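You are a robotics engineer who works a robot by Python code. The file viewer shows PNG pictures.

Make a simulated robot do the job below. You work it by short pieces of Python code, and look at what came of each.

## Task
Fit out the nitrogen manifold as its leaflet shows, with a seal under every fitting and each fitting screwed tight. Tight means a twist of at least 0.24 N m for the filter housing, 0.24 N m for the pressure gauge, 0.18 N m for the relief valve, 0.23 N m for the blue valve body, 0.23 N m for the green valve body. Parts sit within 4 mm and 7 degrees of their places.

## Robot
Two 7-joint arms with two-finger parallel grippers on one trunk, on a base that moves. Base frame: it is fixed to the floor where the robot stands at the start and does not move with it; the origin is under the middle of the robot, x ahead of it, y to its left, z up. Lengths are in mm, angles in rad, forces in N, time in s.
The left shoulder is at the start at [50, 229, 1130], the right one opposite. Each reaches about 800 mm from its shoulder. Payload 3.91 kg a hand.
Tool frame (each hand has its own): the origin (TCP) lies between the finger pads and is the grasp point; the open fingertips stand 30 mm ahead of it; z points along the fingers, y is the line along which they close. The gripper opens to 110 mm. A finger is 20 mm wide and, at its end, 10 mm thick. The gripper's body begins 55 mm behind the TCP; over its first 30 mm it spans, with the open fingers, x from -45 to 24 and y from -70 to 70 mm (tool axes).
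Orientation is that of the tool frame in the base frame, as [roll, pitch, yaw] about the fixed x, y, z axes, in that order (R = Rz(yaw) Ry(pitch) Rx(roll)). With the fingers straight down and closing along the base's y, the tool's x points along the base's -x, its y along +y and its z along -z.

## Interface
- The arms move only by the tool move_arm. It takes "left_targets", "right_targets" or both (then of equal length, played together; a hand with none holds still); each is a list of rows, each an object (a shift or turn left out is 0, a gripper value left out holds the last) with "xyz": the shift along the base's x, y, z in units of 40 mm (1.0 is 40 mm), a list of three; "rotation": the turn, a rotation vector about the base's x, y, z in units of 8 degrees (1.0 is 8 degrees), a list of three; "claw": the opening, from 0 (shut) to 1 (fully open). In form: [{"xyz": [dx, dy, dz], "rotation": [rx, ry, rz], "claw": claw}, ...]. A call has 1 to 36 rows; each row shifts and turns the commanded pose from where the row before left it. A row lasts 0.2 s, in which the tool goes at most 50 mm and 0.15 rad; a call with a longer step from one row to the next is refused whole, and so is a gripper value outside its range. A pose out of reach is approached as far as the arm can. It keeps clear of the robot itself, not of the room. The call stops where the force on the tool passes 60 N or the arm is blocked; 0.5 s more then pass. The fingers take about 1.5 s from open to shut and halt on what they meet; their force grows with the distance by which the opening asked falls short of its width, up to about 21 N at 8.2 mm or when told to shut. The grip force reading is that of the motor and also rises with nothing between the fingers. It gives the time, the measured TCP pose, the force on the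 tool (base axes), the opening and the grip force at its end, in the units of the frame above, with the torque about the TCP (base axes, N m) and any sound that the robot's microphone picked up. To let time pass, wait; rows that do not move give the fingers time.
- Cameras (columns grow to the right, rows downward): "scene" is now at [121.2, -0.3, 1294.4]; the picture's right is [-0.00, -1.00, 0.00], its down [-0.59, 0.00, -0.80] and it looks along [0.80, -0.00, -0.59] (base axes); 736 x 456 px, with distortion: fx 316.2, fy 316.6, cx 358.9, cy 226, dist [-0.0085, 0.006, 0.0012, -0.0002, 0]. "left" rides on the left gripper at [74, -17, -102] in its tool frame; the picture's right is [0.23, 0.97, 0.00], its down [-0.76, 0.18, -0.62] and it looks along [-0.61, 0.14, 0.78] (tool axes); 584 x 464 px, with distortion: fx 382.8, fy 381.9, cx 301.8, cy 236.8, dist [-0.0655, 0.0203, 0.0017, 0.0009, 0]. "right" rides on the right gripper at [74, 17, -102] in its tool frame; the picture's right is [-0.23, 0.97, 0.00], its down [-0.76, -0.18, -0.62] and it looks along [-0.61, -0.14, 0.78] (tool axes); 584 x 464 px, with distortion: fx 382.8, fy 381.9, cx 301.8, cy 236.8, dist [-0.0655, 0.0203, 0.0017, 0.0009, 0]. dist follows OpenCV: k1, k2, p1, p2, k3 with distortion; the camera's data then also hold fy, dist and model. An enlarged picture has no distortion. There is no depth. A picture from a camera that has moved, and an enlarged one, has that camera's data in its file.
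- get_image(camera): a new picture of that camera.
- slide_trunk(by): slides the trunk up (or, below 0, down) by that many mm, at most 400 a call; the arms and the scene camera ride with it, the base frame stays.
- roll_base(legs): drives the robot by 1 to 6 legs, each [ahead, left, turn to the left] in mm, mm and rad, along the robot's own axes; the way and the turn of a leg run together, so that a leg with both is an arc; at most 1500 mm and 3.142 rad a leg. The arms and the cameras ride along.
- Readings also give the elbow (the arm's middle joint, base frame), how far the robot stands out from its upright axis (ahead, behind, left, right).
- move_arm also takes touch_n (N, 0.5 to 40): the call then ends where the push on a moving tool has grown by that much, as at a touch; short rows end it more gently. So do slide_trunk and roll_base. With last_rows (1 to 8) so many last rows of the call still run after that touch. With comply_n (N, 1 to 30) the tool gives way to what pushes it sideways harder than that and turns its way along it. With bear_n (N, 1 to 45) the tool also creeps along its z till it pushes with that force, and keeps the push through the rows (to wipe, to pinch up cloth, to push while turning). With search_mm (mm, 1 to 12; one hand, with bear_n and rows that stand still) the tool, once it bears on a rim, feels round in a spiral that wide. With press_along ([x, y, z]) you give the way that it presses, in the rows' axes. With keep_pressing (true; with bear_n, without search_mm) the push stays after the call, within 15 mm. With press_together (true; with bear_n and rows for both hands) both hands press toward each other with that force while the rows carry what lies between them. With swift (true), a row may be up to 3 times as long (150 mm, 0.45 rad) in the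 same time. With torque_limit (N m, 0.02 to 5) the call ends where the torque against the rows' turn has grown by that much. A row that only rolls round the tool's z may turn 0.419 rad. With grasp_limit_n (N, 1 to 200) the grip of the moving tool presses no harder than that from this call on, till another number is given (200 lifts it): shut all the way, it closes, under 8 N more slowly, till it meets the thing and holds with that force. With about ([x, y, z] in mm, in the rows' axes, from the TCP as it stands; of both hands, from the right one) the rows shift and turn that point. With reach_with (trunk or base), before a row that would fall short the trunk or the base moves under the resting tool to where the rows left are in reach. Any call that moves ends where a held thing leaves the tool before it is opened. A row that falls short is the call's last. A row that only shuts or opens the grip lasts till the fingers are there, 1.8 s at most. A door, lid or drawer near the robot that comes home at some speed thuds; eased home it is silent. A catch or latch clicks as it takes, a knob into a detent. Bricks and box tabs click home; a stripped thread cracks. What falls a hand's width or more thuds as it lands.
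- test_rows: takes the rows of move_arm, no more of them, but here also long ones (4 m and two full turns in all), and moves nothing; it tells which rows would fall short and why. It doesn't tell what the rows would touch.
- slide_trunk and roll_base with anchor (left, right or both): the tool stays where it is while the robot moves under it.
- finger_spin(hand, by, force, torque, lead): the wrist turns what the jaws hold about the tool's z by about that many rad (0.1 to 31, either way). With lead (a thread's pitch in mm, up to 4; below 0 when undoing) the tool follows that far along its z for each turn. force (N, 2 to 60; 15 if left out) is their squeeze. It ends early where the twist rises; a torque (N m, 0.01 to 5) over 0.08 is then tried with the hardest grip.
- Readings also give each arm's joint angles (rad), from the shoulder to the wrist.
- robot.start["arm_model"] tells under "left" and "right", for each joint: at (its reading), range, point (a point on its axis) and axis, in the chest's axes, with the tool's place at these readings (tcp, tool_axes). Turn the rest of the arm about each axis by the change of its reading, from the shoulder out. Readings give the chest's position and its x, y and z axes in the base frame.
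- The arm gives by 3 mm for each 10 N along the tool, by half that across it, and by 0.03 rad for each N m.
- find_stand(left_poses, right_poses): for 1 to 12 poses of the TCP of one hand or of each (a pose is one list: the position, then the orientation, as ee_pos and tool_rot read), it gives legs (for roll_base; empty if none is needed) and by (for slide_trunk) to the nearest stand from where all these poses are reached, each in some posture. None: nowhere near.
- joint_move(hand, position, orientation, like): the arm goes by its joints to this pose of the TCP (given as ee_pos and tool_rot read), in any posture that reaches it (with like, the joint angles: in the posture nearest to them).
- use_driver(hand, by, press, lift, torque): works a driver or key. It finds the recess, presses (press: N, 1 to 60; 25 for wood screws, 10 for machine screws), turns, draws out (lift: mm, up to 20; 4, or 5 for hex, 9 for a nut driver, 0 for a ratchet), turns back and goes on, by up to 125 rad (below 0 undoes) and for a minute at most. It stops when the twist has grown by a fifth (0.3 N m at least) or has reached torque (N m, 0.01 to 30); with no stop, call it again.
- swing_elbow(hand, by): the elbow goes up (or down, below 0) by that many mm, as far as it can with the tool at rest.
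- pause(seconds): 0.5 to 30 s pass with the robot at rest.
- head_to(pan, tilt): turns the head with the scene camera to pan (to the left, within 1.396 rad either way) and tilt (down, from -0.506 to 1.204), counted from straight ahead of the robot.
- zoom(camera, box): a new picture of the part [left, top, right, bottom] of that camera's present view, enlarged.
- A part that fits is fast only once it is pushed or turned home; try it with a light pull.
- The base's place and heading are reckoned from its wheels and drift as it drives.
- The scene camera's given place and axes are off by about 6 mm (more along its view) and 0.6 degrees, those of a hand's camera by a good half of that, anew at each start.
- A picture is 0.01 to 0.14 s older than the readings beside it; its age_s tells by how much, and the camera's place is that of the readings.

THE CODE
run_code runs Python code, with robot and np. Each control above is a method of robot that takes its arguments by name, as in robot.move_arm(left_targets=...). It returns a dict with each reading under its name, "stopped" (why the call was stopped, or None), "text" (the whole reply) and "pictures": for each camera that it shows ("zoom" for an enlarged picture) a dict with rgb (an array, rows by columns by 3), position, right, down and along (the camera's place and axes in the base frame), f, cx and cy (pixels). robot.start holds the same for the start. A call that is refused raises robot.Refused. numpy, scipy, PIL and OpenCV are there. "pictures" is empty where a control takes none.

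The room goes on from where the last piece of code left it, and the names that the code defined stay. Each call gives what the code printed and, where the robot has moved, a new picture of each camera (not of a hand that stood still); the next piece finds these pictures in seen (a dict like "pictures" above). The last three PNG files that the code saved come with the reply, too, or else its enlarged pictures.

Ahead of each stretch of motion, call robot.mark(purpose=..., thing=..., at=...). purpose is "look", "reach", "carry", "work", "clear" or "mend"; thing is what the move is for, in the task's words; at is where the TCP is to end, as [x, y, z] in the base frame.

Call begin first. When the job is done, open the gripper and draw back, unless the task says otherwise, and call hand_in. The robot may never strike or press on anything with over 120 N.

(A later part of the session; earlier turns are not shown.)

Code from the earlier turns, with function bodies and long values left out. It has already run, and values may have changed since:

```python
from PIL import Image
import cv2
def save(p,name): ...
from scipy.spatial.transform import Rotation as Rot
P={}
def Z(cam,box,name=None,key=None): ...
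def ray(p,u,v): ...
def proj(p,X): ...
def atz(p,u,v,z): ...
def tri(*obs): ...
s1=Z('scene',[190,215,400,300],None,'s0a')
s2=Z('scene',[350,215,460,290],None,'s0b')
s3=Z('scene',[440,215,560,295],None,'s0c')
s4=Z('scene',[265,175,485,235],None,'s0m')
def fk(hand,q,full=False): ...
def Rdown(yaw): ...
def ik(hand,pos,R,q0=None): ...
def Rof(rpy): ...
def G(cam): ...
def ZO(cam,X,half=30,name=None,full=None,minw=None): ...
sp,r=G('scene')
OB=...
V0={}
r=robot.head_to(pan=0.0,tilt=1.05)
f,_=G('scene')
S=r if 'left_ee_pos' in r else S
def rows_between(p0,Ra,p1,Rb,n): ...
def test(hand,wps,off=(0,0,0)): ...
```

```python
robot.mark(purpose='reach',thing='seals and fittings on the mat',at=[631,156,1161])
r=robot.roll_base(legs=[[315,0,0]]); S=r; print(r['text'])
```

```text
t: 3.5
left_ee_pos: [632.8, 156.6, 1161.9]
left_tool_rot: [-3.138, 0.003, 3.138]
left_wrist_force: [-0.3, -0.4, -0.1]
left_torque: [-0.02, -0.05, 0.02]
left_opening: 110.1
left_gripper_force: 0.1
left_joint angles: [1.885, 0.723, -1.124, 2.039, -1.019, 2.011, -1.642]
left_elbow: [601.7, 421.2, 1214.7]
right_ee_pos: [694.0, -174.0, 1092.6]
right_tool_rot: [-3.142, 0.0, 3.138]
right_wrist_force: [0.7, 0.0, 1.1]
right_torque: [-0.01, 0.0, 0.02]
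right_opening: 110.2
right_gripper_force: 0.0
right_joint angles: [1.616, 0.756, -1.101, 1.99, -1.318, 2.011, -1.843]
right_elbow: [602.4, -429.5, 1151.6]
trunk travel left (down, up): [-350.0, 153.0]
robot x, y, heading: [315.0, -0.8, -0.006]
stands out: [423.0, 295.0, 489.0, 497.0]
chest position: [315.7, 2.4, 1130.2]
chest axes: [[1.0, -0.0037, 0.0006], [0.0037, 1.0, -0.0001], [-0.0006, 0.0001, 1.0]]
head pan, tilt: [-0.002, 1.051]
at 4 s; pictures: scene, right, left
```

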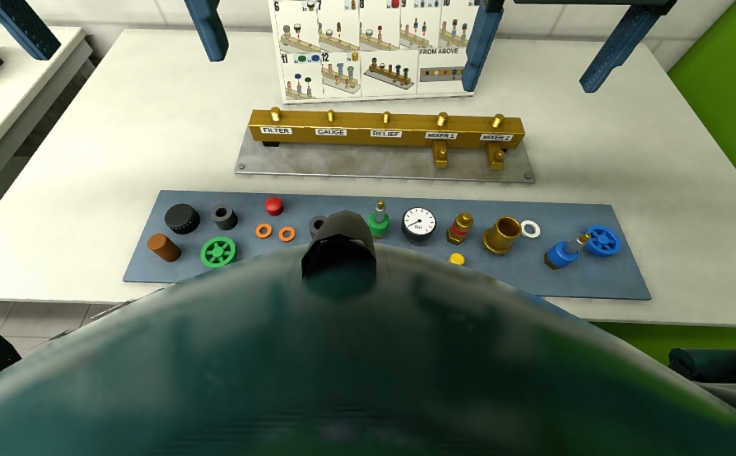

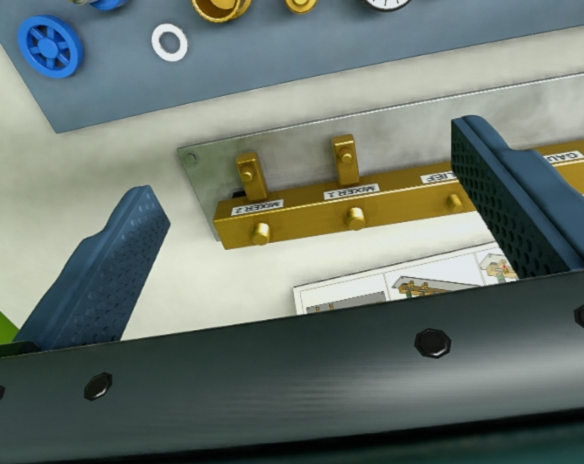

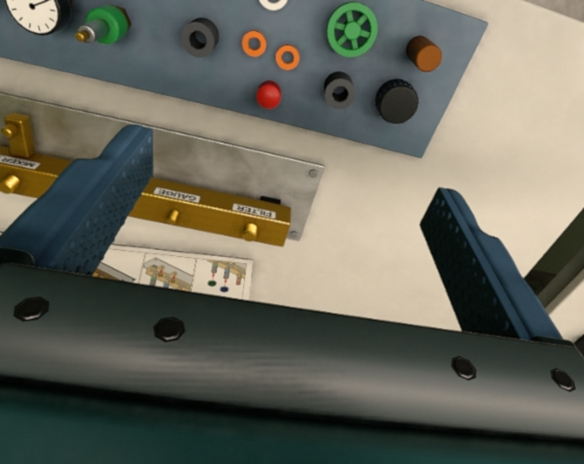

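```python
V1={}
OB['t1']=np.array([768,-139,872.]);OB['t2']=np.array([764,-232,872.])
for cam in ('scene','left','right'):
    f,_=G(cam); H,W=f['rgb'].shape[:2]; V1[cam,'full']=f
    for k,X in OB.items():
        u,v=proj(f,X)
        if 5<u<W-5 and 5<v<(270 if cam=='scene' else 300): V1[cam,k]=ZO(cam,X+[0,0,5],20,full=f)
print(list(V1))
def crop(p,X,half_mm,size=300,draw=None):
    u,v=proj(p,X); d=(np.array(X)-p['position'])@p['along']; h=half_mm*p['f']/d; s=size/(2*h)
    M=np.array([[s,0,size/2-s*u],[0,s,size/2-s*v]])
    im=cv2.warpAffine(np.ascontiguousarray(p['rgb']).astype(np.uint8),M,(size,size),flags=cv2.INTER_CUBIC)
    q=dict(p); q['rgb']=im; q['f']=p['f']*s; q['cx']=p['cx']*s+M[0,2]; q['cy']=p['cy']*s+M[1,2]
    return q
def sheet(ims,name,cols=4,labels=None):
    ims=[np.ascontiguousarray(i['rgb'] if isinstance(i,dict) else i).copy() for i in ims]
    if labels:
        for i,l in zip(ims,labels): cv2.putText(i,str(l),(4,16),cv2.FONT_HERSHEY_SIMPLEX,0.5,(255,0,255),1,cv2.LINE_AA)
    while len(ims)%cols: ims.append(np.zeros_like(ims[0]))
    Image.fromarray(np.vstack([np.hstack(ims[i:i+cols]) for i in range(0,len(ims),cols)])).save(name)
ks=[('scene','s1'),('scene','s2'),('scene','s3'),('scene','s4'),('scene','s5'),('left','s1'),('left','s2'),('right','s3'),('right','s4'),('right','s5'),('left','s4'),('scene','t1')]
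C1={k:crop(V1[k],OB[k[1]],25) for k in ks}
sheet([C1[k] for k in ks],'z1.png',4,ks)
```

```text
[('scene', 'full'), ('scene', 'o1'), ('scene', 'o2'), ('scene', 'red'), ('scene', 'gw'), ('scene', 'sl1'), ('scene', 'sl2'), ('scene', 'el'), ('scene', 'cap'), ('scene', 'w2'), ('scene', 'w3'), ('scene', 'gv'), ('scene', 'gauge'), ('scene', 'rel'), ('scene', 'hous'), ('scene', 'bv'), ('scene', 'bw'), ('scene', 's1'), ('scene', 's2'), ('scene', 's3'), ('scene', 's4'), ('scene', 's5'), ('scene', 't1'), ('scene', 't2'), ('left', 'full'), ('left', 'o1'), ('left', 'o2'), ('left', 'red'), ('left', 'gw'), ('left', 'sl1'), ('left', 'sl2'), ('left', 'el'), ('left', 'cap'), ('left', 's1'), ('left', 's2'), ('left', 's3'), ('left', 's4'), ('left', 't1'), ('right', 'full'), ('right', 'w3'), ('right', 'bw'), ('right', 's2'), ('right', 's3'), ('right', 's4'), ('right', 's5'), ('right', 't1'), ('right', 't2')]
at 4 s; pictures: z1.png
```

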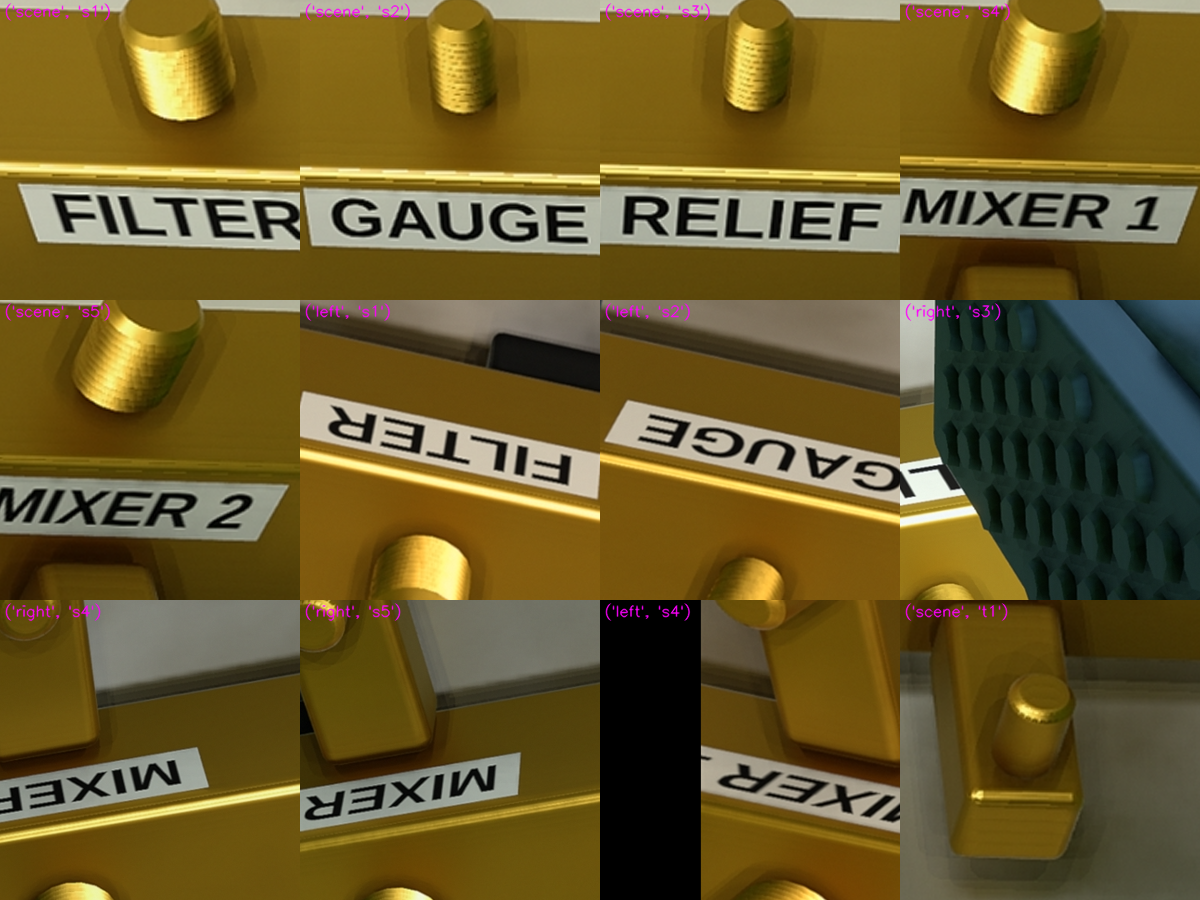

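```python
lib=r'''
import numpy as np, cv2
from scipy.optimize import least_squares, minimize
from scipy.ndimage import map_coordinates, gaussian_filter
from scipy.spatial.transform import Rotation as Rot
SHOT={}   # shot id -> dict(cam, stand, position, R (cols right,down,along))
OBS={}    # (shot, point) -> (x,y normalised, sigma rad)
PT={}     # point -> xyz
MOUNT={c:np.zeros(6) for c in ('scene','left','right')}
STAND={}  # stand id -> (dx,dy,dyaw); present reference stand = 1
SN={}     # shot noise
SAMEZ=[]  # lists of points at the same height
FIX={}    # point -> (xyz, sigma xyz)
REF=[1]
def Rcam(p):
    R=np.array([p['right'],p['down'],p['along']],float).T
    U,_,Vt=np.linalg.svd(R); return U@Vt
def addshot(sid,cam,p,stand):
    SHOT[sid]=dict(cam=cam,stand=stand,position=np.array(p['position'],float),R=Rcam(p)); SN.setdefault(sid,np.zeros(6))
    if stand!=REF[0]: STAND.setdefault(stand,np.zeros(3))
def norm_xy(p,u,v):
    if 'dist' in p:
        K=np.array([[p['f'],0,p['cx']],[0,p.get('fy',p['f']),p['cy']],[0,0,1]])
        return cv2.undistortPoints(np.array([[[u,v]]],float),K,np.array(p['dist'],float))[0,0]
    return np.array([(u-p['cx'])/p['f'],(v-p['cy'])/p['f']])
def addobs(sid,name,p,u,v,sig=0.0007):
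    OBS[sid,name]=(norm_xy(p,u,v),sig)
def pose_corr(pos,R,m,sn,st):
    pos=pos+R@m[:3]+sn[:3]; R=Rot.from_rotvec(sn[3:]).as_matrix()@R@Rot.from_rotvec(m[3:]).as_matrix()
    if st is not None:
        Rz=Rot.from_euler('z',st[2]).as_matrix(); pos=Rz@pos+[st[0],st[1],0]; R=Rz@R
    return pos,R
def cor(p,sid=None,cam=None,stand=None):
    """picture with corrected camera pose"""
    if sid in SHOT:
        s=SHOT[sid]; pos,R=pose_corr(s['position'],s['R'],MOUNT[s['cam']],SN[sid],STAND.get(s['stand']))
    else:
        pos,R=pose_corr(np.array(p['position'],float),Rcam(p),MOUNT[cam or p['cam']],np.zeros(6),STAND.get(stand))
    q=dict(p); q['position']=pos; q['right'],q['down'],q['along']=R.T; return q
SIGM={'scene':[5,5,8,.01,.01,.01],'left':[3,3,4,.006,.006,.006],'right':[3,3,4,.006,.006,.006]}
SIGS={'scene':[.7,.7,.5,.002,.002,.002],'left':[.4,.4,.4,.002,.002,.002],'right':[.4,.4,.4,.002,.002,.002]}
EXTRA=[]
def bundle(verbose=True):
    sh=sorted({s for s,_ in OBS}); pts=sorted({n for _,n in OBS}); st=sorted(STAND); cams=['scene','left','right']
    x0=np.r_[np.concatenate([MOUNT[c] for c in cams]),np.concatenate([STAND[s] for s in st]+[np.zeros(0)]),np.concatenate([SN[s] for s in sh]),np.concatenate([PT[n] for n in pts])]
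    i1=18;i2=i1+3*len(st);i3=i2+6*len(sh)
    keys=list(OBS); si=np.array([sh.index(s) for s,_ in keys]); pi=np.array([pts.index(n) for _,n in keys])
    xy=np.array([OBS[k][0] for k in keys]); sg=np.array([OBS[k][1] for k in keys])
    P0=np.array([SHOT[s]['position'] for s in sh]); RR=np.array([SHOT[s]['R'] for s in sh]); ci=np.array([cams.index(SHOT[s]['cam']) for s in sh])
    sti=np.array([st.index(SHOT[s]['stand']) if SHOT[s]['stand'] in st else len(st) for s in sh])
    sigs=np.array([SIGS[SHOT[s]['cam']] for s in sh]); sigm=np.array([SIGM[c] for c in cams])
    def f(x):
        m=x[:18].reshape(3,6); T=np.vstack([x[i1:i2].reshape(-1,3),np.zeros(3)]); sn=x[i2:i3].reshape(-1,6); X=x[i3:].reshape(-1,3)
        pos=P0+np.einsum('nij,nj->ni',RR,m[ci,:3])+sn[:,:3]
        R=Rot.from_rotvec(sn[:,3:]).as_matrix()@RR@Rot.from_rotvec(m[ci,3:]).as_matrix()
        Rz=Rot.from_rotvec(T[sti,2:3]*[0,0,1]).as_matrix(); pos=np.einsum('nij,nj->ni',Rz,pos)+np.c_[T[sti,:2],np.zeros(len(sh))]; R=Rz@R
        c=np.einsum('nji,nj->ni',R[si],X[pi]-pos[si]); e=(c[:,:2]/c[:,2:]-xy)/sg[:,None]
        n=np.linalg.norm(e,axis=1,keepdims=True)+1e-9; er=e*np.sqrt(2*4*(np.sqrt(1+n**2/4)-1))/n
        out=[er.ravel(),(m/sigm).ravel(),(T[:-1]/[8,8,.01]).ravel(),(sn/sigs).ravel(),((X-x0[i3:].reshape(-1,3))/200).ravel()]
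        for g in SAMEZ:
            z=[X[pts.index(n_),2] for n_ in g if n_ in pts]
            if len(z)>1: out.append((np.array(z)-np.mean(z))/0.15)
        for n_,(v,s_) in FIX.items():
            if n_ in pts: out.append((X[pts.index(n_)]-v)/s_)
        for fn in EXTRA: out.append(np.atleast_1d(fn(dict(zip(cams,m)),dict(zip(pts,X)))))
        f.e=e
        return np.concatenate(out)
    s=least_squares(f,x0,x_scale='jac',max_nfev=25); x=s.x; f(x)
    for i,c in enumerate(cams): MOUNT[c]=x[6*i:6*i+6].copy()
    for i,k in enumerate(st): STAND[k]=x[i1+3*i:i1+3*i+3].copy()
    for i,k in enumerate(sh): SN[k]=x[i2+6*i:i2+6*i+6].copy()
    for i,k in enumerate(pts): PT[k]=x[i3+3*i:i3+3*i+3].copy()
    try: sd=np.sqrt(np.diag(np.linalg.inv(s.jac.T@s.jac)))
    except Exception: sd=np.zeros(len(x))
    bundle.sd={k:sd[i3+3*i:i3+3*i+3] for i,k in enumerate(pts)}
    n=np.linalg.norm(f.e,axis=1)
    if verbose:
        print('cost',round(2*s.cost,1),'nobs',len(keys),'rms',n.mean().round(2),'worst',[(keys[i],round(float(n[i]),1)) for i in np.argsort(-n)[:5]])
        for i,c in enumerate(cams): print(c,MOUNT[c][:3],np.degrees(MOUNT[c][3:]),'sd',sd[6*i:6*i+3],np.degrees(sd[6*i+3:6*i+6]))
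        print('stand',{k:v*[1,1,1000] for k,v in STAND.items()})
'''
open('/workdir/runs/start0/lib.py','w').write(lib); exec(lib)
addshot('s0','scene',sp,0); addshot('l0','left',P['l0a'],0); addshot('r0','right',P['r0a'],0); addshot('s0b','scene',V0['scene2','o1'],0)
addshot('s1','scene',V1['scene','full'],1); addshot('l1','left',V1['left','full'],1); addshot('r1','right',V1['right','full'],1)
def A(sid,p,sig,**kw):
    for n,(u,v) in kw.items(): addobs(sid,n,p,u,v,sig)
A('s0',s1,.002,w1=(377,281),o1=(405,223),o2=(348,217),gw=(236,248),sl1=(252,168),sl2=(490,189),el=(98,210),m1=(94,144))
A('s0',s2,.002,gauge=(330,163),rel=(519,129),y1=(335,327),y2=(500,315),w2=(109,337),gv=(166,63))
A('s0',s3,.002,w3=(248,219),bw=(537,237),bv=(418,149),m2=(575,150))
A('s0',s4,.002,s1=(122,159),s2=(246,162),s3=(370,165),s4=(494,168),s5=(620,170),t1=(501,234))
A('l0',P['l0a'],.002,w1=(146,134),o1=(110,214),o2=(187,236),gw=(324,208),sl1=(306,319),el=(487,281),m1=(520,395),cap=(441,328))
A('l0',P['l0b'],.002,w2=(199,161),sl2=(343,298))
A('r0',P['r0a'],.002,w3=(363,280),bw=(123,299),bv=(243,348),m2=(91,395),hous=(494,305))
A('r0',P['r0b'],.002,gauge=(287,322),rel=(126,377),y1=(267,168),y2=(118,208),w2=(460,132))
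A('s1',V1['scene','full'],.004,o1=(286.5,233),o2=(263,230),gw=(217,251),sl1=(222,212),el=(157,241),cap=(180,215),gauge=(419,220),w3=(530,228),bw=(603,238),hous=(509,226),m1=(160,191),m2=(611,205),s1=(274,110),s2=(330,112),s3=(386.5,113),s4=(443,115),s5=(500,117),gv=(381,201),bv=(588,236),rel=(466,216),y2=(457,258))
A('l1',V1['left','full'],.004,o1=(254,44),o2=(287,57),gw=(353,30),sl1=(339,94),sl2=(198,40),el=(426,57),cap=(399,105),m1=(421,157),gv=(79,37),s1=(248,235),s2=(171,220))
A('r1',V1['right','full'],.004,w3=(169,43),bw=(48,46),m2=(56,132),s5=(260,240),s4=(356,224),s3=(456,208))
for _,n in OBS: PT.setdefault(n,np.array(OB.get(n,[700,0,833]),float))
PT['m1']=np.array([710,332,833.]);PT['m2']=np.array([690,-400,833.])
SAMEZ+= [['w1','w2','w3'],['o1','o2'],['sl1','sl2'],['gw','bw'],['gv','bv'],['m1','m2'],['y1','y2'],['s1','s4','s5'],['s2','s3']]
bundle()
for k in sorted(PT): print(k,PT[k],bundle.sd[k])
```

```text
cost 20.3 nobs 82 rms 0.34 worst [(('s1', 'bv'), 1.2), (('l1', 'el'), 1.1), (('l1', 'cap'), 0.9), (('s1', 'bw'), 0.8), (('l1', 's1'), 0.8)]
scene [ 4.46 -1.54 -7.04] [-0.06  0.28 -0.35] sd [3.04 3.31 2.79] [0.3  0.25 0.22]
left [ 0.75  0.42 -2.88] [-0.03 -0.04  0.13] sd [2.58 2.43 2.78] [0.24 0.27 0.24]
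right [ 1.34 -0.36  3.62] [-0.12  0.02  0.17] sd [2.57 2.38 3.07] [0.26 0.27 0.23]
stand {0: array([ 5.88,  1.52, -3.02])}
bv [ 610.32 -310.9   901.04] [3.34 4.47 5.05]
bw [ 638.83 -387.9   833.62] [3.28 5.28 5.53]
cap [679.33 279.41 836.7 ] [3.98 4.58 6.19]
el [619.76 282.92 861.66] [3.22 4.42 5.53]
gauge [654.75 -96.88 862.7 ] [4.25 2.75 5.96]
gv [663.34 -37.47 901.03] [3.3  2.62 5.05]
gw [617.11 206.62 833.62] [3.02 3.69 5.53]
hous [ 636.65 -221.32  875.93] [4.49 3.68 6.15]
m1 [743.3  341.97 814.78] [4.53 5.33 5.87]
m2 [ 715.64 -444.26  814.78] [4.14 6.13 5.87]
o1 [655.69 109.47 819.58] [3.32 3.   5.88]
o2 [661.33 147.29 819.59] [3.41 3.26 5.88]
rel [ 652.91 -162.61  879.36] [4.34 3.12 5.81]
s1 [867.75 141.73 883.84] [5.83 3.46 5.66]
s2 [864.88  43.13 883.41] [5.68 2.94 5.58]
s3 [862.06 -56.2  883.4 ] [5.49 2.87 5.58]
s4 [ 857.94 -154.99  883.83] [5.53 3.26 5.66]
s5 [ 854.94 -254.85  883.83] [5.62 4.16 5.66]
sl1 [680.79 210.17 843.85] [3.62 3.78 5.63]
sl2 [659.    54.58 843.85] [3.32 2.74 5.63]
t1 [ 769.83 -147.91  877.86] [164.73  36.87 107.36]
w1 [604.06 120.34 818.6 ] [3.16 3.08 5.7 ]
w2 [611.45 -17.33 818.6 ] [2.96 2.68 5.7 ]
w3 [ 666.1  -287.49  818.61] [3.34 4.23 5.7 ]
y1 [598.74 -95.11 834.62] [3.6  2.76 6.02]
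y2 [ 605.13 -153.62  834.61] [3.5  3.06 6.01]
at 4 s; pictures: none, as the robot has not moved
```

```python
S=robot.pause(seconds=0.5) if False else S
def marg(h,t,bx,by,yaw,dz,ty=0):
    Rz=Rot.from_euler('z',-yaw).as_matrix()
    p=Rz@(np.array(t,float)-[bx,by,1130+dz]); q,e=ik(h,p,Rz@Rdown(ty))
    sh=np.array([50,229 if h=='left' else -229,0]); d=np.linalg.norm(p+[0,0,190]-sh)
    return round(float(e)),round(float(d))
T={'left':[(604,120,843),(604,120,950),(620,283,980),(659,55,950),(870,142,1020),(864,-56,980),(860,-156,990),(857,-256,990)],
   'right':[(611,-17,843),(611,-17,950),(599,-95,950),(639,-388,843),(870,142,930),(870,142,960),(617,207,843),(617,207,930)]}
for st in [(315,0,0,0),(350,0,0,0),(360,10,0,0),(360,10,0,-40),(340,0,0.1,0),(330,0,0.15,0),(340,-30,0.15,0),(330,-30,0.2,0)]:
    print(st)
    for h in T: print('  ',h,[marg(h,t,*st) for t in T[h]])
```

```text
(315, 0, 0, 0)
   left [(0, 280), (0, 263), (0, 264), (0, 342), (0, 519), (0, 576), (22, 629), (79, 693)]
   right [(0, 339), (0, 325), (0, 270), (0, 331), (18, 627), (18, 627), (0, 513), (0, 504)]
(350, 0, 0, 0)
   left [(0, 251), (0, 232), (0, 230), (0, 312), (0, 485), (0, 546), (6, 602), (67, 668)]
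   right [(0, 314), (0, 299), (0, 240), (0, 303), (1, 599), (1, 599), (1, 497), (4, 487)]
(360, 10, 0, 0)
   left [(0, 247), (1, 228), (8, 218), (0, 310), (0, 477), (0, 543), (8, 601), (70, 669)]
   right [(0, 301), (0, 285), (2, 226), (0, 301), (0, 585), (0, 585), (0, 483), (0, 474)]
(360, 10, 0, -40)
   left [(0, 235), (0, 233), (0, 229), (0, 314), (0, 485), (0, 547), (10, 605), (72, 673)]
   right [(0, 291), (0, 289), (0, 232), (0, 290), (0, 586), (0, 588), (0, 477), (0, 475)]
(340, 0, 0.1, 0)
   left [(0, 280), (0, 263), (0, 261), (0, 342), (0, 517), (0, 576), (34, 630), (95, 694)]
   right [(0, 302), (0, 286), (2, 226), (0, 297), (0, 585), (0, 585), (0, 486), (0, 476)]
(330, 0, 0.15, 0)
   left [(0, 299), (0, 283), (0, 282), (0, 361), (0, 539), (0, 596), (50, 648), (111, 710)]
   right [(0, 299), (0, 283), (5, 223), (0, 298), (0, 582), (0, 582), (0, 482), (0, 472)]
(340, -30, 0.15, 0)
   left [(0, 280), (0, 263), (0, 279), (0, 338), (0, 525), (0, 573), (28, 622), (88, 682)]
   right [(0, 314), (0, 298), (0, 234), (0, 274), (0, 593), (0, 594), (0, 505), (0, 495)]
(330, -30, 0.2, 0)
   left [(0, 299), (0, 284), (0, 300), (0, 358), (0, 546), (0, 592), (45, 640), (104, 699)]
   right [(0, 310), (0, 294), (0, 230), (0, 276), (0, 590), (0, 590), (0, 500), (0, 491)]
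at 4 s; pictures: none, as the robot has not moved
```

```python
def test2(Lw,Rw,off=(0,0,0)):
    kw={}
    for hand,wps in (('left',Lw),('right',Rw)):
        p=np.array(S[hand+'_ee_pos'],float); R=Rof(S[hand+'_tool_rot']); rows=[]
        for w in wps:
            q=np.array(w[:3],float)-off; Rn=Rdown(w[3] if len(w)>3 else 0)
            rows+=rows_between(p,R,q,Rn,1); p,R=q,Rn
        kw[hand+'_targets']=rows
    return robot.test_rows(**kw)['text']
LP=(720,380,1000)
for off in [(30,10,0),(45,10,0),(45,10,60),(45,10,110)]:
    print('OFF',off)
    print(' L',test('left',[(680,120,960),(604,120,900),(604,120,843),(700,120,950),(870,142,1020),(700,283,950),(620,283,900),(620,283,860),(700,200,950),(659,55,900),(659,55,845),(800,-56,990),(864,-56,990),(860,-156,990)],off))
    w=[(700,-100,1000),(611,-17,900),(611,-17,843),(700,-17,950),(599,-95,900),(599,-95,843),(700,-100,960),(870,142,960),(870,142,930),(700,150,950),(617,207,900),(617,207,843)]
    print(' R',test2([LP]*len(w),w,off))
```

```text
OFF (30, 10, 0)
 L left hand would fall short: row 14 (row 14: joint 2 at its end (1 is at the shoulder); short by 24.0 mm and 0.0 rad; no clear posture reaches the last pose from here; it does with the base 0.0 mm ahead and -100.0 to the left; it does with the tool turned by [-0.192, -0.192, 0.0] rad about the base axes; with reach_with the robot looks for a place from which the rows are in reach)
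 R every row is in reach
OFF (45, 10, 0)
 L left hand would fall short: row 7, 14 (row 7: joint 4 at its end (1 is at the shoulder); short by 14.0 mm and 0.0 rad; no clear posture reaches the last pose from here; it does with the base 0.0 mm ahead and -100.0 to the left; it does with the tool turned by [-0.192, -0.192, 0.0] rad about the base axes; with reach_with the robot looks for a place from which the rows are in reach)
 R every row is in reach
OFF (45, 10, 60)
 L left hand would fall short: row 14 (row 14: joint 2 at its end (1 is at the shoulder); short by 12.0 mm and 0.0 rad; no clear posture reaches the last pose from here; it does with the base 0.0 mm ahead and -100.0 to the left; it does with the tool turned by [-0.262, 0.0, 0.0] rad about the base axes; with reach_with the robot looks for a place from which the rows are in reach)
 R every row is in reach
OFF (45, 10, 110)
 L left hand would fall short: row 14 (row 14: joint 2 at its end (1 is at the shoulder); short by 13.0 mm and 0.0 rad; no clear posture reaches the last pose from here; it does with the base 0.0 mm ahead and -100.0 to the left; it does with the tool turned by [0.0, -0.262, 0.0] rad about the base axes; with reach_with the robot looks for a place from which the rows are in reach)
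 R every row is in reach
at 4 s; pictures: scene
```

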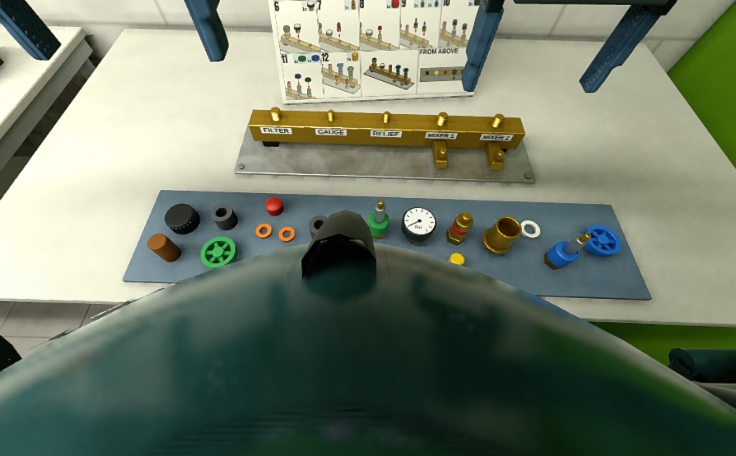

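```python
PT['red']=atz(cor(V1['left','full'],'l1'),268,96,833)
PT['t1']=tri((cor(s4,'s0'),501,234),(cor(V1['right','full'],'r1'),347,159),(cor(V1['scene','full'],'s1'),442,151))[0]
PT['t2']=tri((cor(V1['right','full'],'r1'),248,178),(cor(V1['scene','full'],'s1'),498,153))[0]
print(PT['red'],PT['t1'],PT['t2'])
PIC={}   # (shot, object) -> zoom
for (c,k),p in V0.items(): PIC[{'scene':'s0','scene2':'s0b','left':'l0','right':'r0'}[c],k]=p
def grab(sid,cam,names,stand,half=20,vmax=None):
    f,_=G(cam); addshot(sid,cam,f,stand); f['cam']=cam; PIC[sid,'full']=f; fc=cor(f,sid); H,W=f['rgb'].shape[:2]; got=[]
    for k in names:
        X=PT[k] if isinstance(k,str) else k
        if (X-fc['position'])@fc['along']<20: continue
        u,v=proj(fc,X)
        if 5<u<W-5 and 5<v<(vmax or (270 if cam=='scene' else 320)):
            PIC[sid,k]=ZO(cam,X,half,full=fc); got.append(k)
    return got
for sid,cam in (('s1','scene'),('l1','left'),('r1','right')): print(grab(sid,cam,list(PT),1))
robot.mark(purpose='reach',thing='manifold studs and seals',at=[673,166,1162])
r=robot.roll_base(legs=[[40,10,0]]); S=r; print(r['text'])
```

```text
[703.92 134.39 833.  ] [ 797.34 -152.36  859.29] [ 800.59 -253.17  850.04]
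['w1', 'o1', 'o2', 'gw', 'sl1', 'sl2', 'el', 'm1', 'gauge', 'rel', 'y1', 'y2', 'w2', 'gv', 'w3', 'bw', 'bv', 'm2', 's1', 's2', 's3', 's4', 's5', 't1', 'cap', 'hous', 'red', 't2']
['o1', 'o2', 'gw', 'sl1', 'sl2', 'el', 'm1', 'gauge', 'gv', 's1', 's2', 's3', 's4', 't1', 'cap', 'red']
['w3', 'bw', 'm2', 's2', 's3', 's4', 's5', 't1', 't2']
t: 4.6
left_ee_pos: [673.9, 164.8, 1161.4]
left_tool_rot: [-3.138, 0.003, 3.137]
left_wrist_force: [1.4, -0.8, 0.5]
left_torque: [-0.01, -0.01, -0.02]
left_opening: 110.1
left_gripper_force: 0.0
left_joint angles: [1.885, 0.723, -1.124, 2.039, -1.019, 2.011, -1.642]
left_elbow: [640.8, 429.4, 1215.1]
right_ee_pos: [734.1, -164.4, 1091.5]
right_tool_rot: [-3.142, 0.0, 3.137]
right_wrist_force: [0.6, 0.1, 0.4]
right_torque: [0.02, -0.05, -0.03]
right_opening: 110.2
right_gripper_force: 0.1
right_joint angles: [1.616, 0.756, -1.101, 1.99, -1.319, 2.011, -1.843]
right_elbow: [642.1, -419.5, 1149.8]
trunk travel left (down, up): [-350.0, 153.0]
robot x, y, heading: [356.6, 10.1, -0.004]
stands out: [424.0, 295.0, 489.0, 497.0]
chest position: [355.9, 11.7, 1130.6]
chest axes: [[1.0, -0.0056, -0.0005], [0.0056, 1.0, 0.0], [0.0005, 0.0, 1.0]]
head pan, tilt: [-0.002, 1.051]
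at 5 s; pictures: scene, right, left, 228_zoom.png, 229_zoom.png, 230_zoom.png
```

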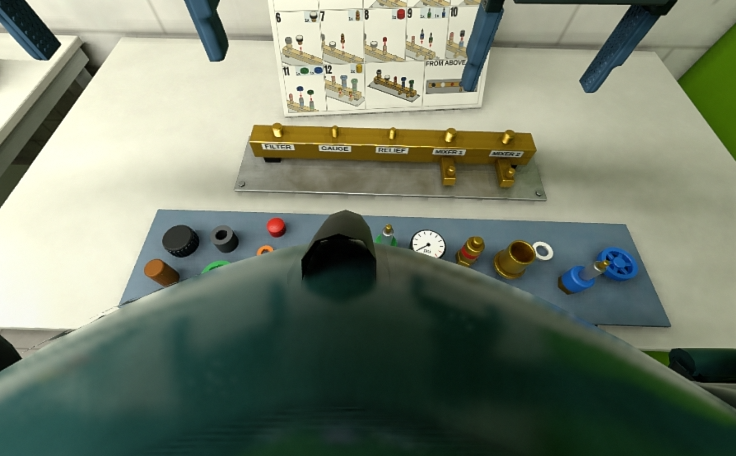

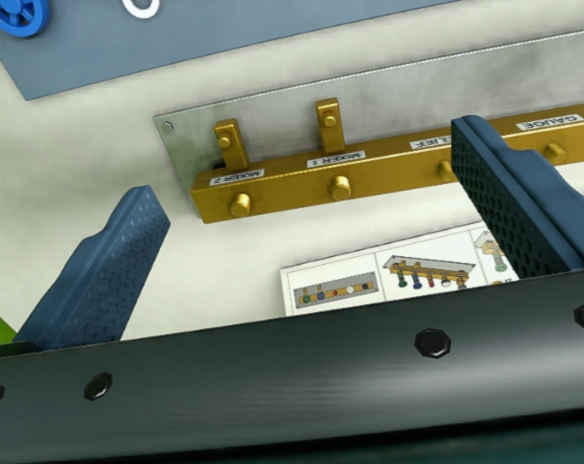

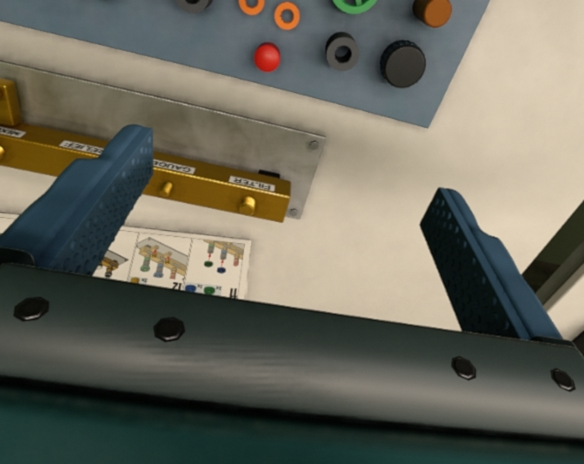

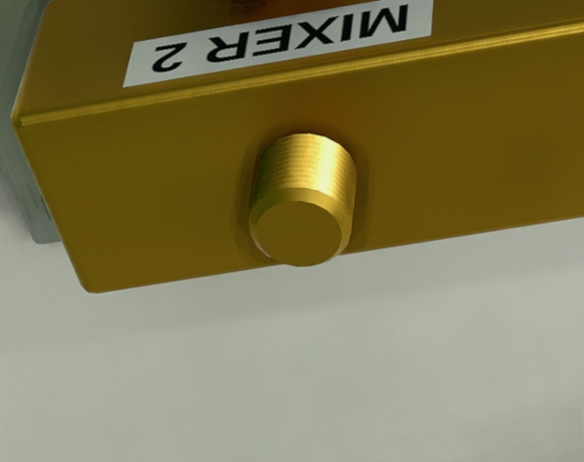

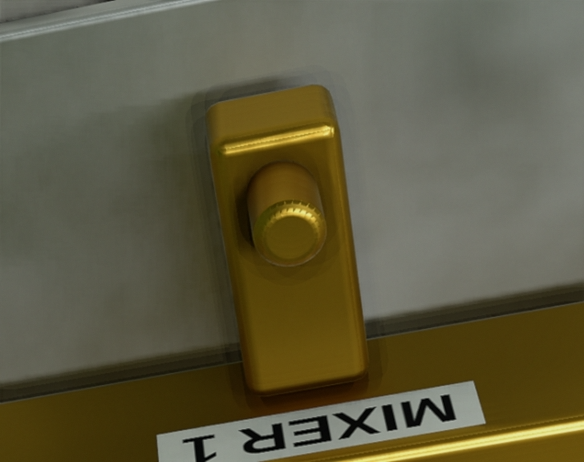

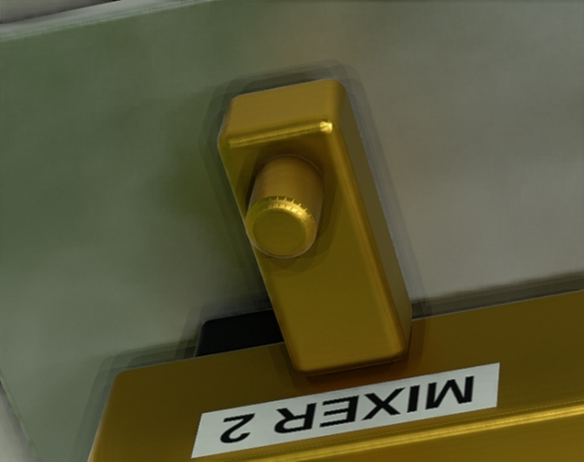

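```python
REF[0]=2; STAND[1]=np.zeros(3)
for sid,cam in (('s2','scene'),('l2','left'),('r2','right')): print(grab(sid,cam,list(PT),2))
lib2=r'''
def basis(n):
    n=np.array(n,float); n/=np.linalg.norm(n); a=np.cross([0,1,0],n) if abs(n[1])<.9 else np.cross(n,[1,0,0]); a/=np.linalg.norm(a); return a,np.cross(n,a),n
def pj(p,X):
    X=np.asarray(X,float)-p['position']; z=X@p['along']
    return np.stack([p['f']*(X@p['right'])/z+p['cx'],p['f']*(X@p['down'])/z+p['cy']],-1)
def circ(X,r,n=(0,0,1),th=None):
    a,b,n=basis(n); th=np.linspace(0,2*np.pi,120,endpoint=False) if th is None else th
    return np.asarray(X)+r*(np.cos(th)[:,None]*a+np.sin(th)[:,None]*b)
def grads(p,sig):
    im=np.sqrt(np.asarray(p['rgb'],float)+4)*16
    return [gaussian_filter(im,(sig,sig,0),order=o) for o in ((0,1,0),(1,0,0))]
def fitcirc(p,X,cs,search=3.0,n=(0,0,1),rfree=0.05,cap=6,sig=None):
    """cs: list of (dz, r, arc) ; arc: 'all','near','far' or (centre offset from the near direction, half width) in degrees. Gives centre, scale, score"""
    X=np.array(X,float); a,b,n=basis(n); d=(X-p['position'])@p['along']; ppm=p['f']/d
    v=p['position']-X; th0=np.arctan2(v@b,v@a); E=[]
    for c in cs:
        arc=c[2] if len(c)>2 else 'all'
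        arc={'all':(0,180),'near':(0,85),'far':(180,85)}.get(arc,arc) if isinstance(arc,str) else arc
        m=int(max(12,arc[1]*2/3)); th=th0+np.radians(arc[0]+np.linspace(-arc[1],arc[1],m,endpoint=False)+arc[1]/m)
        E.append(np.c_[np.full(m,c[0]),np.full(m,c[1]),th])
    E=np.vstack(E); U=np.cos(E[:,2:])*a+np.sin(E[:,2:])*b; Tn=-np.sin(E[:,2:])*a+np.cos(E[:,2:])*b
    base=E[:,:1]*n+E[:,1:2]*U
    t=pj(p,X+base+Tn*.01)-pj(p,X+base); t/=np.linalg.norm(t,axis=1,keepdims=True); N=np.c_[t[:,1],-t[:,0]]
    def mk(sig):
        gx,gy=grads(p,sig)
        def sc(x):
            uv=pj(p,X+x[0]*p['right']+x[1]*p['down']+base*(1+x[2]/10)); co=[uv[:,1],uv[:,0]]
            g=np.sqrt(sum((map_coordinates(gx[...,k],co,order=1)*N[:,0]+map_coordinates(gy[...,k],co,order=1)*N[:,1])**2 for k in range(3)))*sig
            return -np.mean(np.log1p(g/cap))+0.01*(x[2]/10/rfree)**2
        return sc
    s1=mk(max(1.2,0.3*ppm)); g=np.arange(-search,search+.01,max(0.35,search/9))
    c=sorted([(s1([i,j,0]),i,j) for i in g for j in g])[:3]
    def opt(s,x,st): return minimize(s,x,method='Nelder-Mead',options=dict(xatol=.004,fatol=1e-5,initial_simplex=np.vstack([x,x+st*np.eye(3)])))
    r=min([opt(s1,np.array([i,j,0.]),.25) for _,i,j in c],key=lambda r:r.fun)
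    r=opt(mk(sig or max(1.0,0.1*ppm)),r.x,.1); x=r.x
    return X+x[0]*p['right']+x[1]*p['down'],1+x[2]/10,-r.fun
def overlay(p,X,cs,half,size=240,n=(0,0,1),s=1.0,Xc=None):
    q=crop(p,X if Xc is None else Xc,half,size); im=q['rgb']; nn=basis(n)[2]
    for c in cs:
        for u,v in pj(q,circ(np.array(X)+nn*c[0]*s,c[1]*s,n,np.linspace(0,2*np.pi,40,endpoint=False))): cv2.circle(im,(int(u*16),int(v*16)),12,(255,0,255),-1,cv2.LINE_AA,4)
    return im
'''
open('lib2.py','w').write(lib2); exec(lib2)
def radial(p,X,rmax=20):
    gx,gy=grads(p,1.2); g=np.sqrt((gx**2+gy**2).sum(2)); rs=np.arange(2,rmax,.05); out=[]
    for r in rs:
        uv=pj(p,circ(X,r)); out.append(np.mean(np.log1p(map_coordinates(g,[uv[:,1],uv[:,0]],order=1)/6)))
    out=np.array(out); return [(round(rs[i],2),round(out[i],2)) for i in range(3,len(rs)-3) if out[i]==out[i-3:i+4].max() and out[i]>.5*out.max()]
ims=[];lab=[]
for sid,k,h in [('l1','o1',18),('l0','w1',22),('l1','sl1',24),('l1','gw',36),('s1','gauge',34),('r0','y1',18),('r0','hous',30),('l1','el',22),('l1','cap',32),('r1','s5',16),('l2','s2',16),('r1','t1',16)]:
    p=cor(PIC[sid,k],sid); ims.append(overlay(p,PT[k],[(0,10)],h,300)); lab.append((sid,k,h))
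sheet(ims,'z1.png',4,lab)
```

```text
['o1', 'o2', 'sl1', 'sl2', 'el', 'm1', 'gauge', 'rel', 'gv', 'w3', 'bw', 'bv', 'm2', 's1', 's2', 's3', 's4', 's5', 't1', 'cap', 'hous', 'red', 't2']
['o2', 'sl1', 'el', 'm1', 's1', 's2', 's3', 'cap', 'red']
['m2', 's2', 's3', 's4', 's5', 't1', 't2']
at 5 s; pictures: z1.png
```

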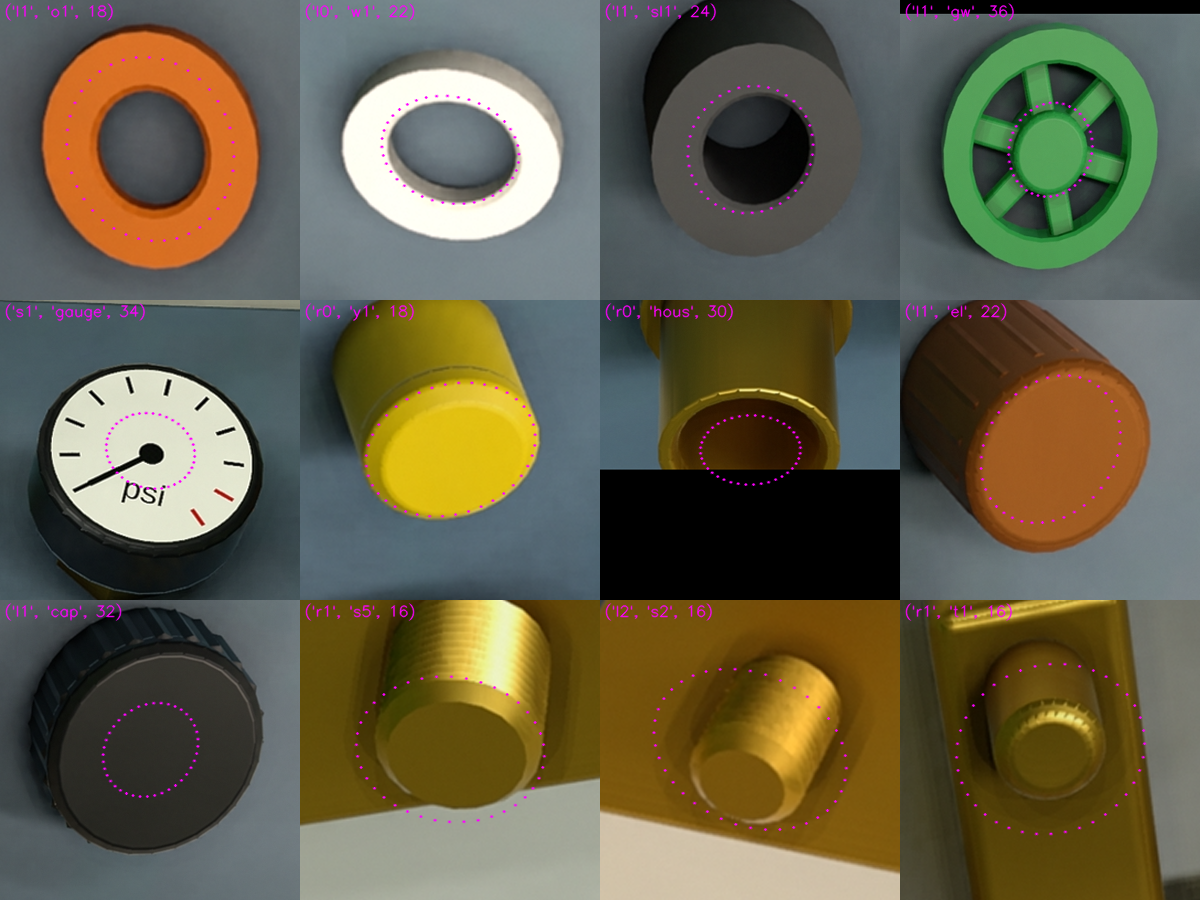

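```python
MOD={}
for k in ('o1','o2'): MOD[k]=[(0,13,'far'),(0,13,'near'),(-0.6,6.6,'near')]
for k in ('w1','w2','w3'): MOD[k]=[(0,16,'far'),(0,16,'near'),(-0.6,9.6,'near')]
for k in ('sl1','sl2'): MOD[k]=[(0,16.7),(-0.6,8.6,'near')]
for k in ('gw','bw'): MOD[k]=[(0,25.5),(0,18.7)]
MOD['gauge']=[(0,22.7)]; MOD['cap']=[(0,20)]
for k in ('s1','s4','s5'): MOD[k]=[(0,7.2),(-1.8,9,(0,100))]
for k in ('s2','s3'): MOD[k]=[(0,4.8),(-1.2,6,(0,100))]
def meas(sid,k,search=3,sig=None,add=True,mod=None):
    p=cor(PIC[sid,k],sid); mod=mod or MOD[k]; X,s,sc=fitcirc(p,PT[k],mod,search)
    d=(X-p['position'])@p['along']
    if add: u,v=pj(p,X); addobs(sid,k,p,u,v,sig or max(0.00035,0.08/d))
    return overlay(p,X,mod,max(c[1] for c in mod)*1.45+2,150,s=s),(sid,k,round(s,3),round(sc,2))
res=[meas(sid,k,4,add=False) for (sid,k) in PIC if k in MOD]
print(len(res))
sheet([r[0] for r in res[:48]],'z1.png',8,['%s %s %.2f'%r[1][:3] for r in res[:48]])
sheet([r[0] for r in res[48:]],'z2.png',8,['%s %s %.2f'%r[1][:3] for r in res[48:]])
```

```text
102
at 5 s; pictures: z1.png, z2.png
```

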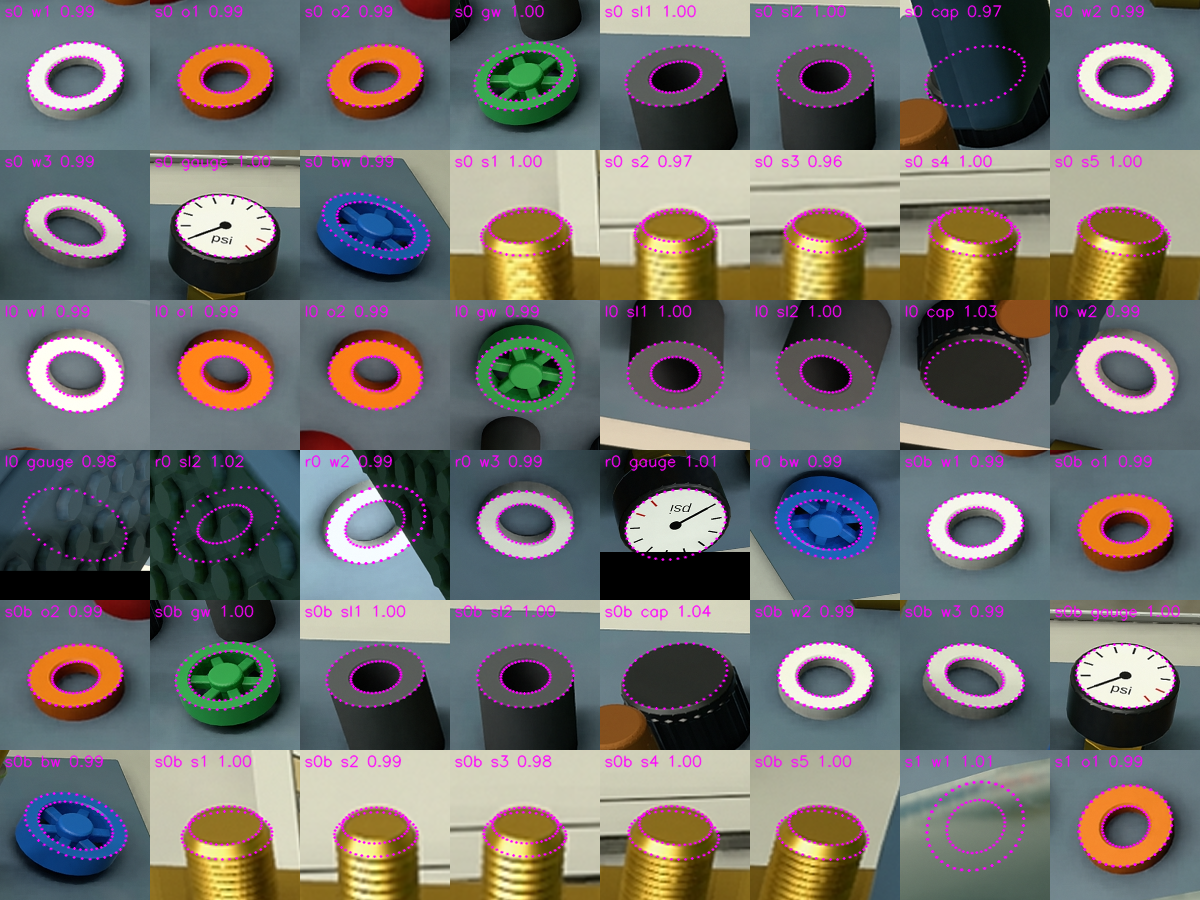

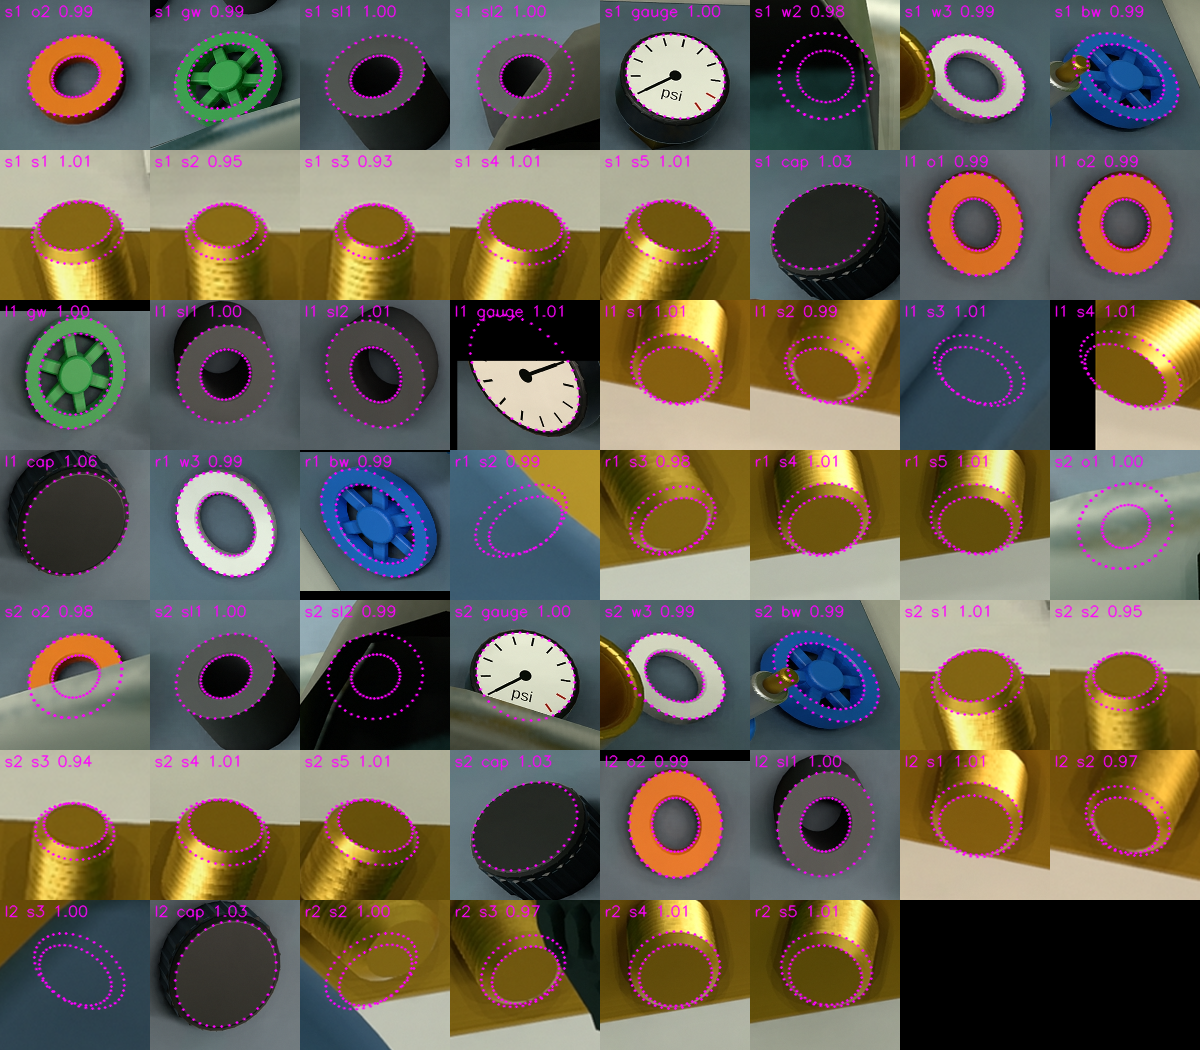

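```python
for k in ('s1','s4','s5'): MOD[k]=[(0,7.3),(-1.7,9,(0,100))]
for k in ('s2','s3'): MOD[k]=[(0,4.3),(-1.7,6,(0,100))]
MOD['cap']=[(0,20.7)]
bad={('s0','cap'),('l0','gauge'),('r0','sl2'),('s1','w1'),('s1','w2'),('l1','gauge'),('l1','s3'),('l1','s4'),('r1','s2'),('s2','o1'),('s2','sl2'),('l2','s3'),('r2','s2'),('s2','o2')}
res=[meas(sid,k,4) for (sid,k) in PIC if k in MOD and (sid,k) not in bad]
print([r[1] for r in res if r[1][1] in ('s2','s3','cap')])
for sid,cam,pts in [('s2','scene',dict(m1=(158,209.5),m2=(627,224.5))),('l2','left',dict(m1=(428,127))),('r2','right',dict(m2=(27,100)))]:
    A(sid,PIC[sid,'full'],.004,**pts)
del OBS['s0','t1']
bundle()
for k in sorted(PT): print(k,PT[k],bundle.sd.get(k))
print({k:v*[1,1,1,1000,1000,1000] for k,v in SN.items()})
```

```text
[('s0', 's2', np.float64(0.985), np.float64(1.72)), ('s0', 's3', np.float64(0.989), np.float64(1.61)), ('l0', 'cap', np.float64(0.998), np.float64(1.5)), ('s0b', 'cap', np.float64(1.009), np.float64(1.66)), ('s0b', 's2', np.float64(0.996), np.float64(1.77)), ('s0b', 's3', np.float64(0.993), np.float64(1.78)), ('s1', 's2', np.float64(1.006), np.float64(1.35)), ('s1', 's3', np.float64(1.029), np.float64(1.42)), ('s1', 'cap', np.float64(0.999), np.float64(1.44)), ('l1', 's2', np.float64(1.011), np.float64(1.06)), ('l1', 'cap', np.float64(1.022), np.float64(1.24)), ('r1', 's3', np.float64(1.015), np.float64(0.9)), ('s2', 's2', np.float64(1.015), np.float64(1.37)), ('s2', 's3', np.float64(1.016), np.float64(1.45)), ('s2', 'cap', np.float64(1.021), np.float64(1.46)), ('l2', 's2', np.float64(1.001), np.float64(1.1)), ('l2', 'cap', np.float64(0.993), np.float64(1.49)), ('r2', 's3', np.float64(1.022), np.float64(0.99))]
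cost 43.4 nobs 120 rms 0.38 worst [(('l1', 'cap'), 2.6), (('s1', 'cap'), 1.8), (('l1', 'el'), 1.6), (('r2', 'm2'), 1.4), (('s2', 'm2'), 1.2)]
scene [ 4.48 -2.95 -7.1 ] [-0.11  0.32 -0.42] sd [2.16 1.55 1.87] [0.11 0.13 0.16]
left [ 0.73 -1.93 -2.62] [-0.24 -0.1   0.16] sd [2.26 1.84 2.15] [0.14 0.17 0.16]
right [2.05 0.51 5.49] [-0.18 -0.13  0.08] sd [2.24 1.87 2.67] [0.16 0.16 0.16]
stand {0: array([ 4.76,  3.48, -5.11]), 1: array([ 0.08,  1.29, -1.85])}
bv [ 611.04 -311.76  900.78] [2.87 3.75 4.23]
bw [ 641.4  -391.24  830.92] [2.57 4.16 4.48]
cap [680.22 279.85 839.58] [2.63 3.35 4.42]
el [621.18 283.6  860.52] [2.71 3.53 4.68]
gauge [656.22 -97.58 861.39] [2.32 2.28 4.24]
gv [663.82 -37.51 900.78] [2.66 2.33 4.23]
gw [619.19 206.97 830.93] [2.19 2.83 4.48]
hous [ 638.93 -222.51  874.02] [4.09 3.2  5.47]
m1 [746.03 342.88 813.02] [3.46 4.02 4.83]
m2 [ 717.91 -447.17  813.02] [3.31 4.81 4.83]
o1 [656.88 109.42 818.55] [2.35 2.34 4.6 ]
o2 [663.02 147.64 818.59] [2.42 2.52 4.6 ]
red [703.92 134.39 833.  ] None
rel [ 655.08 -163.56  877.68] [3.89 2.71 5.05]
s1 [869.81 141.41 885.19] [3.99 2.6  4.08]
s2 [866.25  42.29 885.22] [3.92 2.29 4.08]
s3 [862.63 -56.81 885.17] [3.89 2.31 4.07]
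s4 [ 859.08 -155.89  885.16] [3.9  2.65 4.08]
s5 [ 855.4  -254.92  885.19] [3.94 3.24 4.08]
sl1 [681.97 211.02 843.43] [2.57 2.87 4.38]
sl2 [659.6   54.37 843.42] [2.34 2.17 4.39]
t1 [ 797.34 -152.36  859.29] None
t2 [ 800.59 -253.17  850.04] None
w1 [604.67 120.85 818.47] [2.06 2.38 4.59]
w2 [611.97 -17.54 818.48] [2.06 2.12 4.59]
w3 [ 666.99 -288.48  818.51] [2.58 3.38 4.59]
y1 [600.61 -95.78 832.76] [3.09 2.39 5.16]
y2 [ 607.06 -154.54  832.76] [3.01 2.64 5.16]
{'s0': array([0.08, 0.21, 0.05, 0.12, 0.26, 0.06]), 'l0': array([-0.14, -0.05,  0.24, -0.09, -0.85,  0.  ]), 'r0': array([ 0.19, -0.12, -0.06, -0.76, -1.23, -1.  ]), 's0b': array([-0.2 ,  0.36, -0.16, -0.12,  0.21,  0.28]), 's1': array([ 0.18, -0.37, -0.06, -0.39, -0.28,  0.66]), 'l1': array([ 0.16,  0.14, -0.05,  0.57, -1.22,  0.2 ]), 'r1': array([-0.22, -0.02, -0.03,  0.36,  1.35,  0.03]), 's2': array([-0.08, -0.28,  0.23,  0.04, -0.11, -0.8 ]), 'l2': array([-0.07, -0.09, -0.18, -0.33,  1.62, -0.57]), 'r2': array([ 0.08,  0.17,  0.05,  0.23, -0.43,  0.69])}
at 5 s; pictures: none, as the robot has not moved
```

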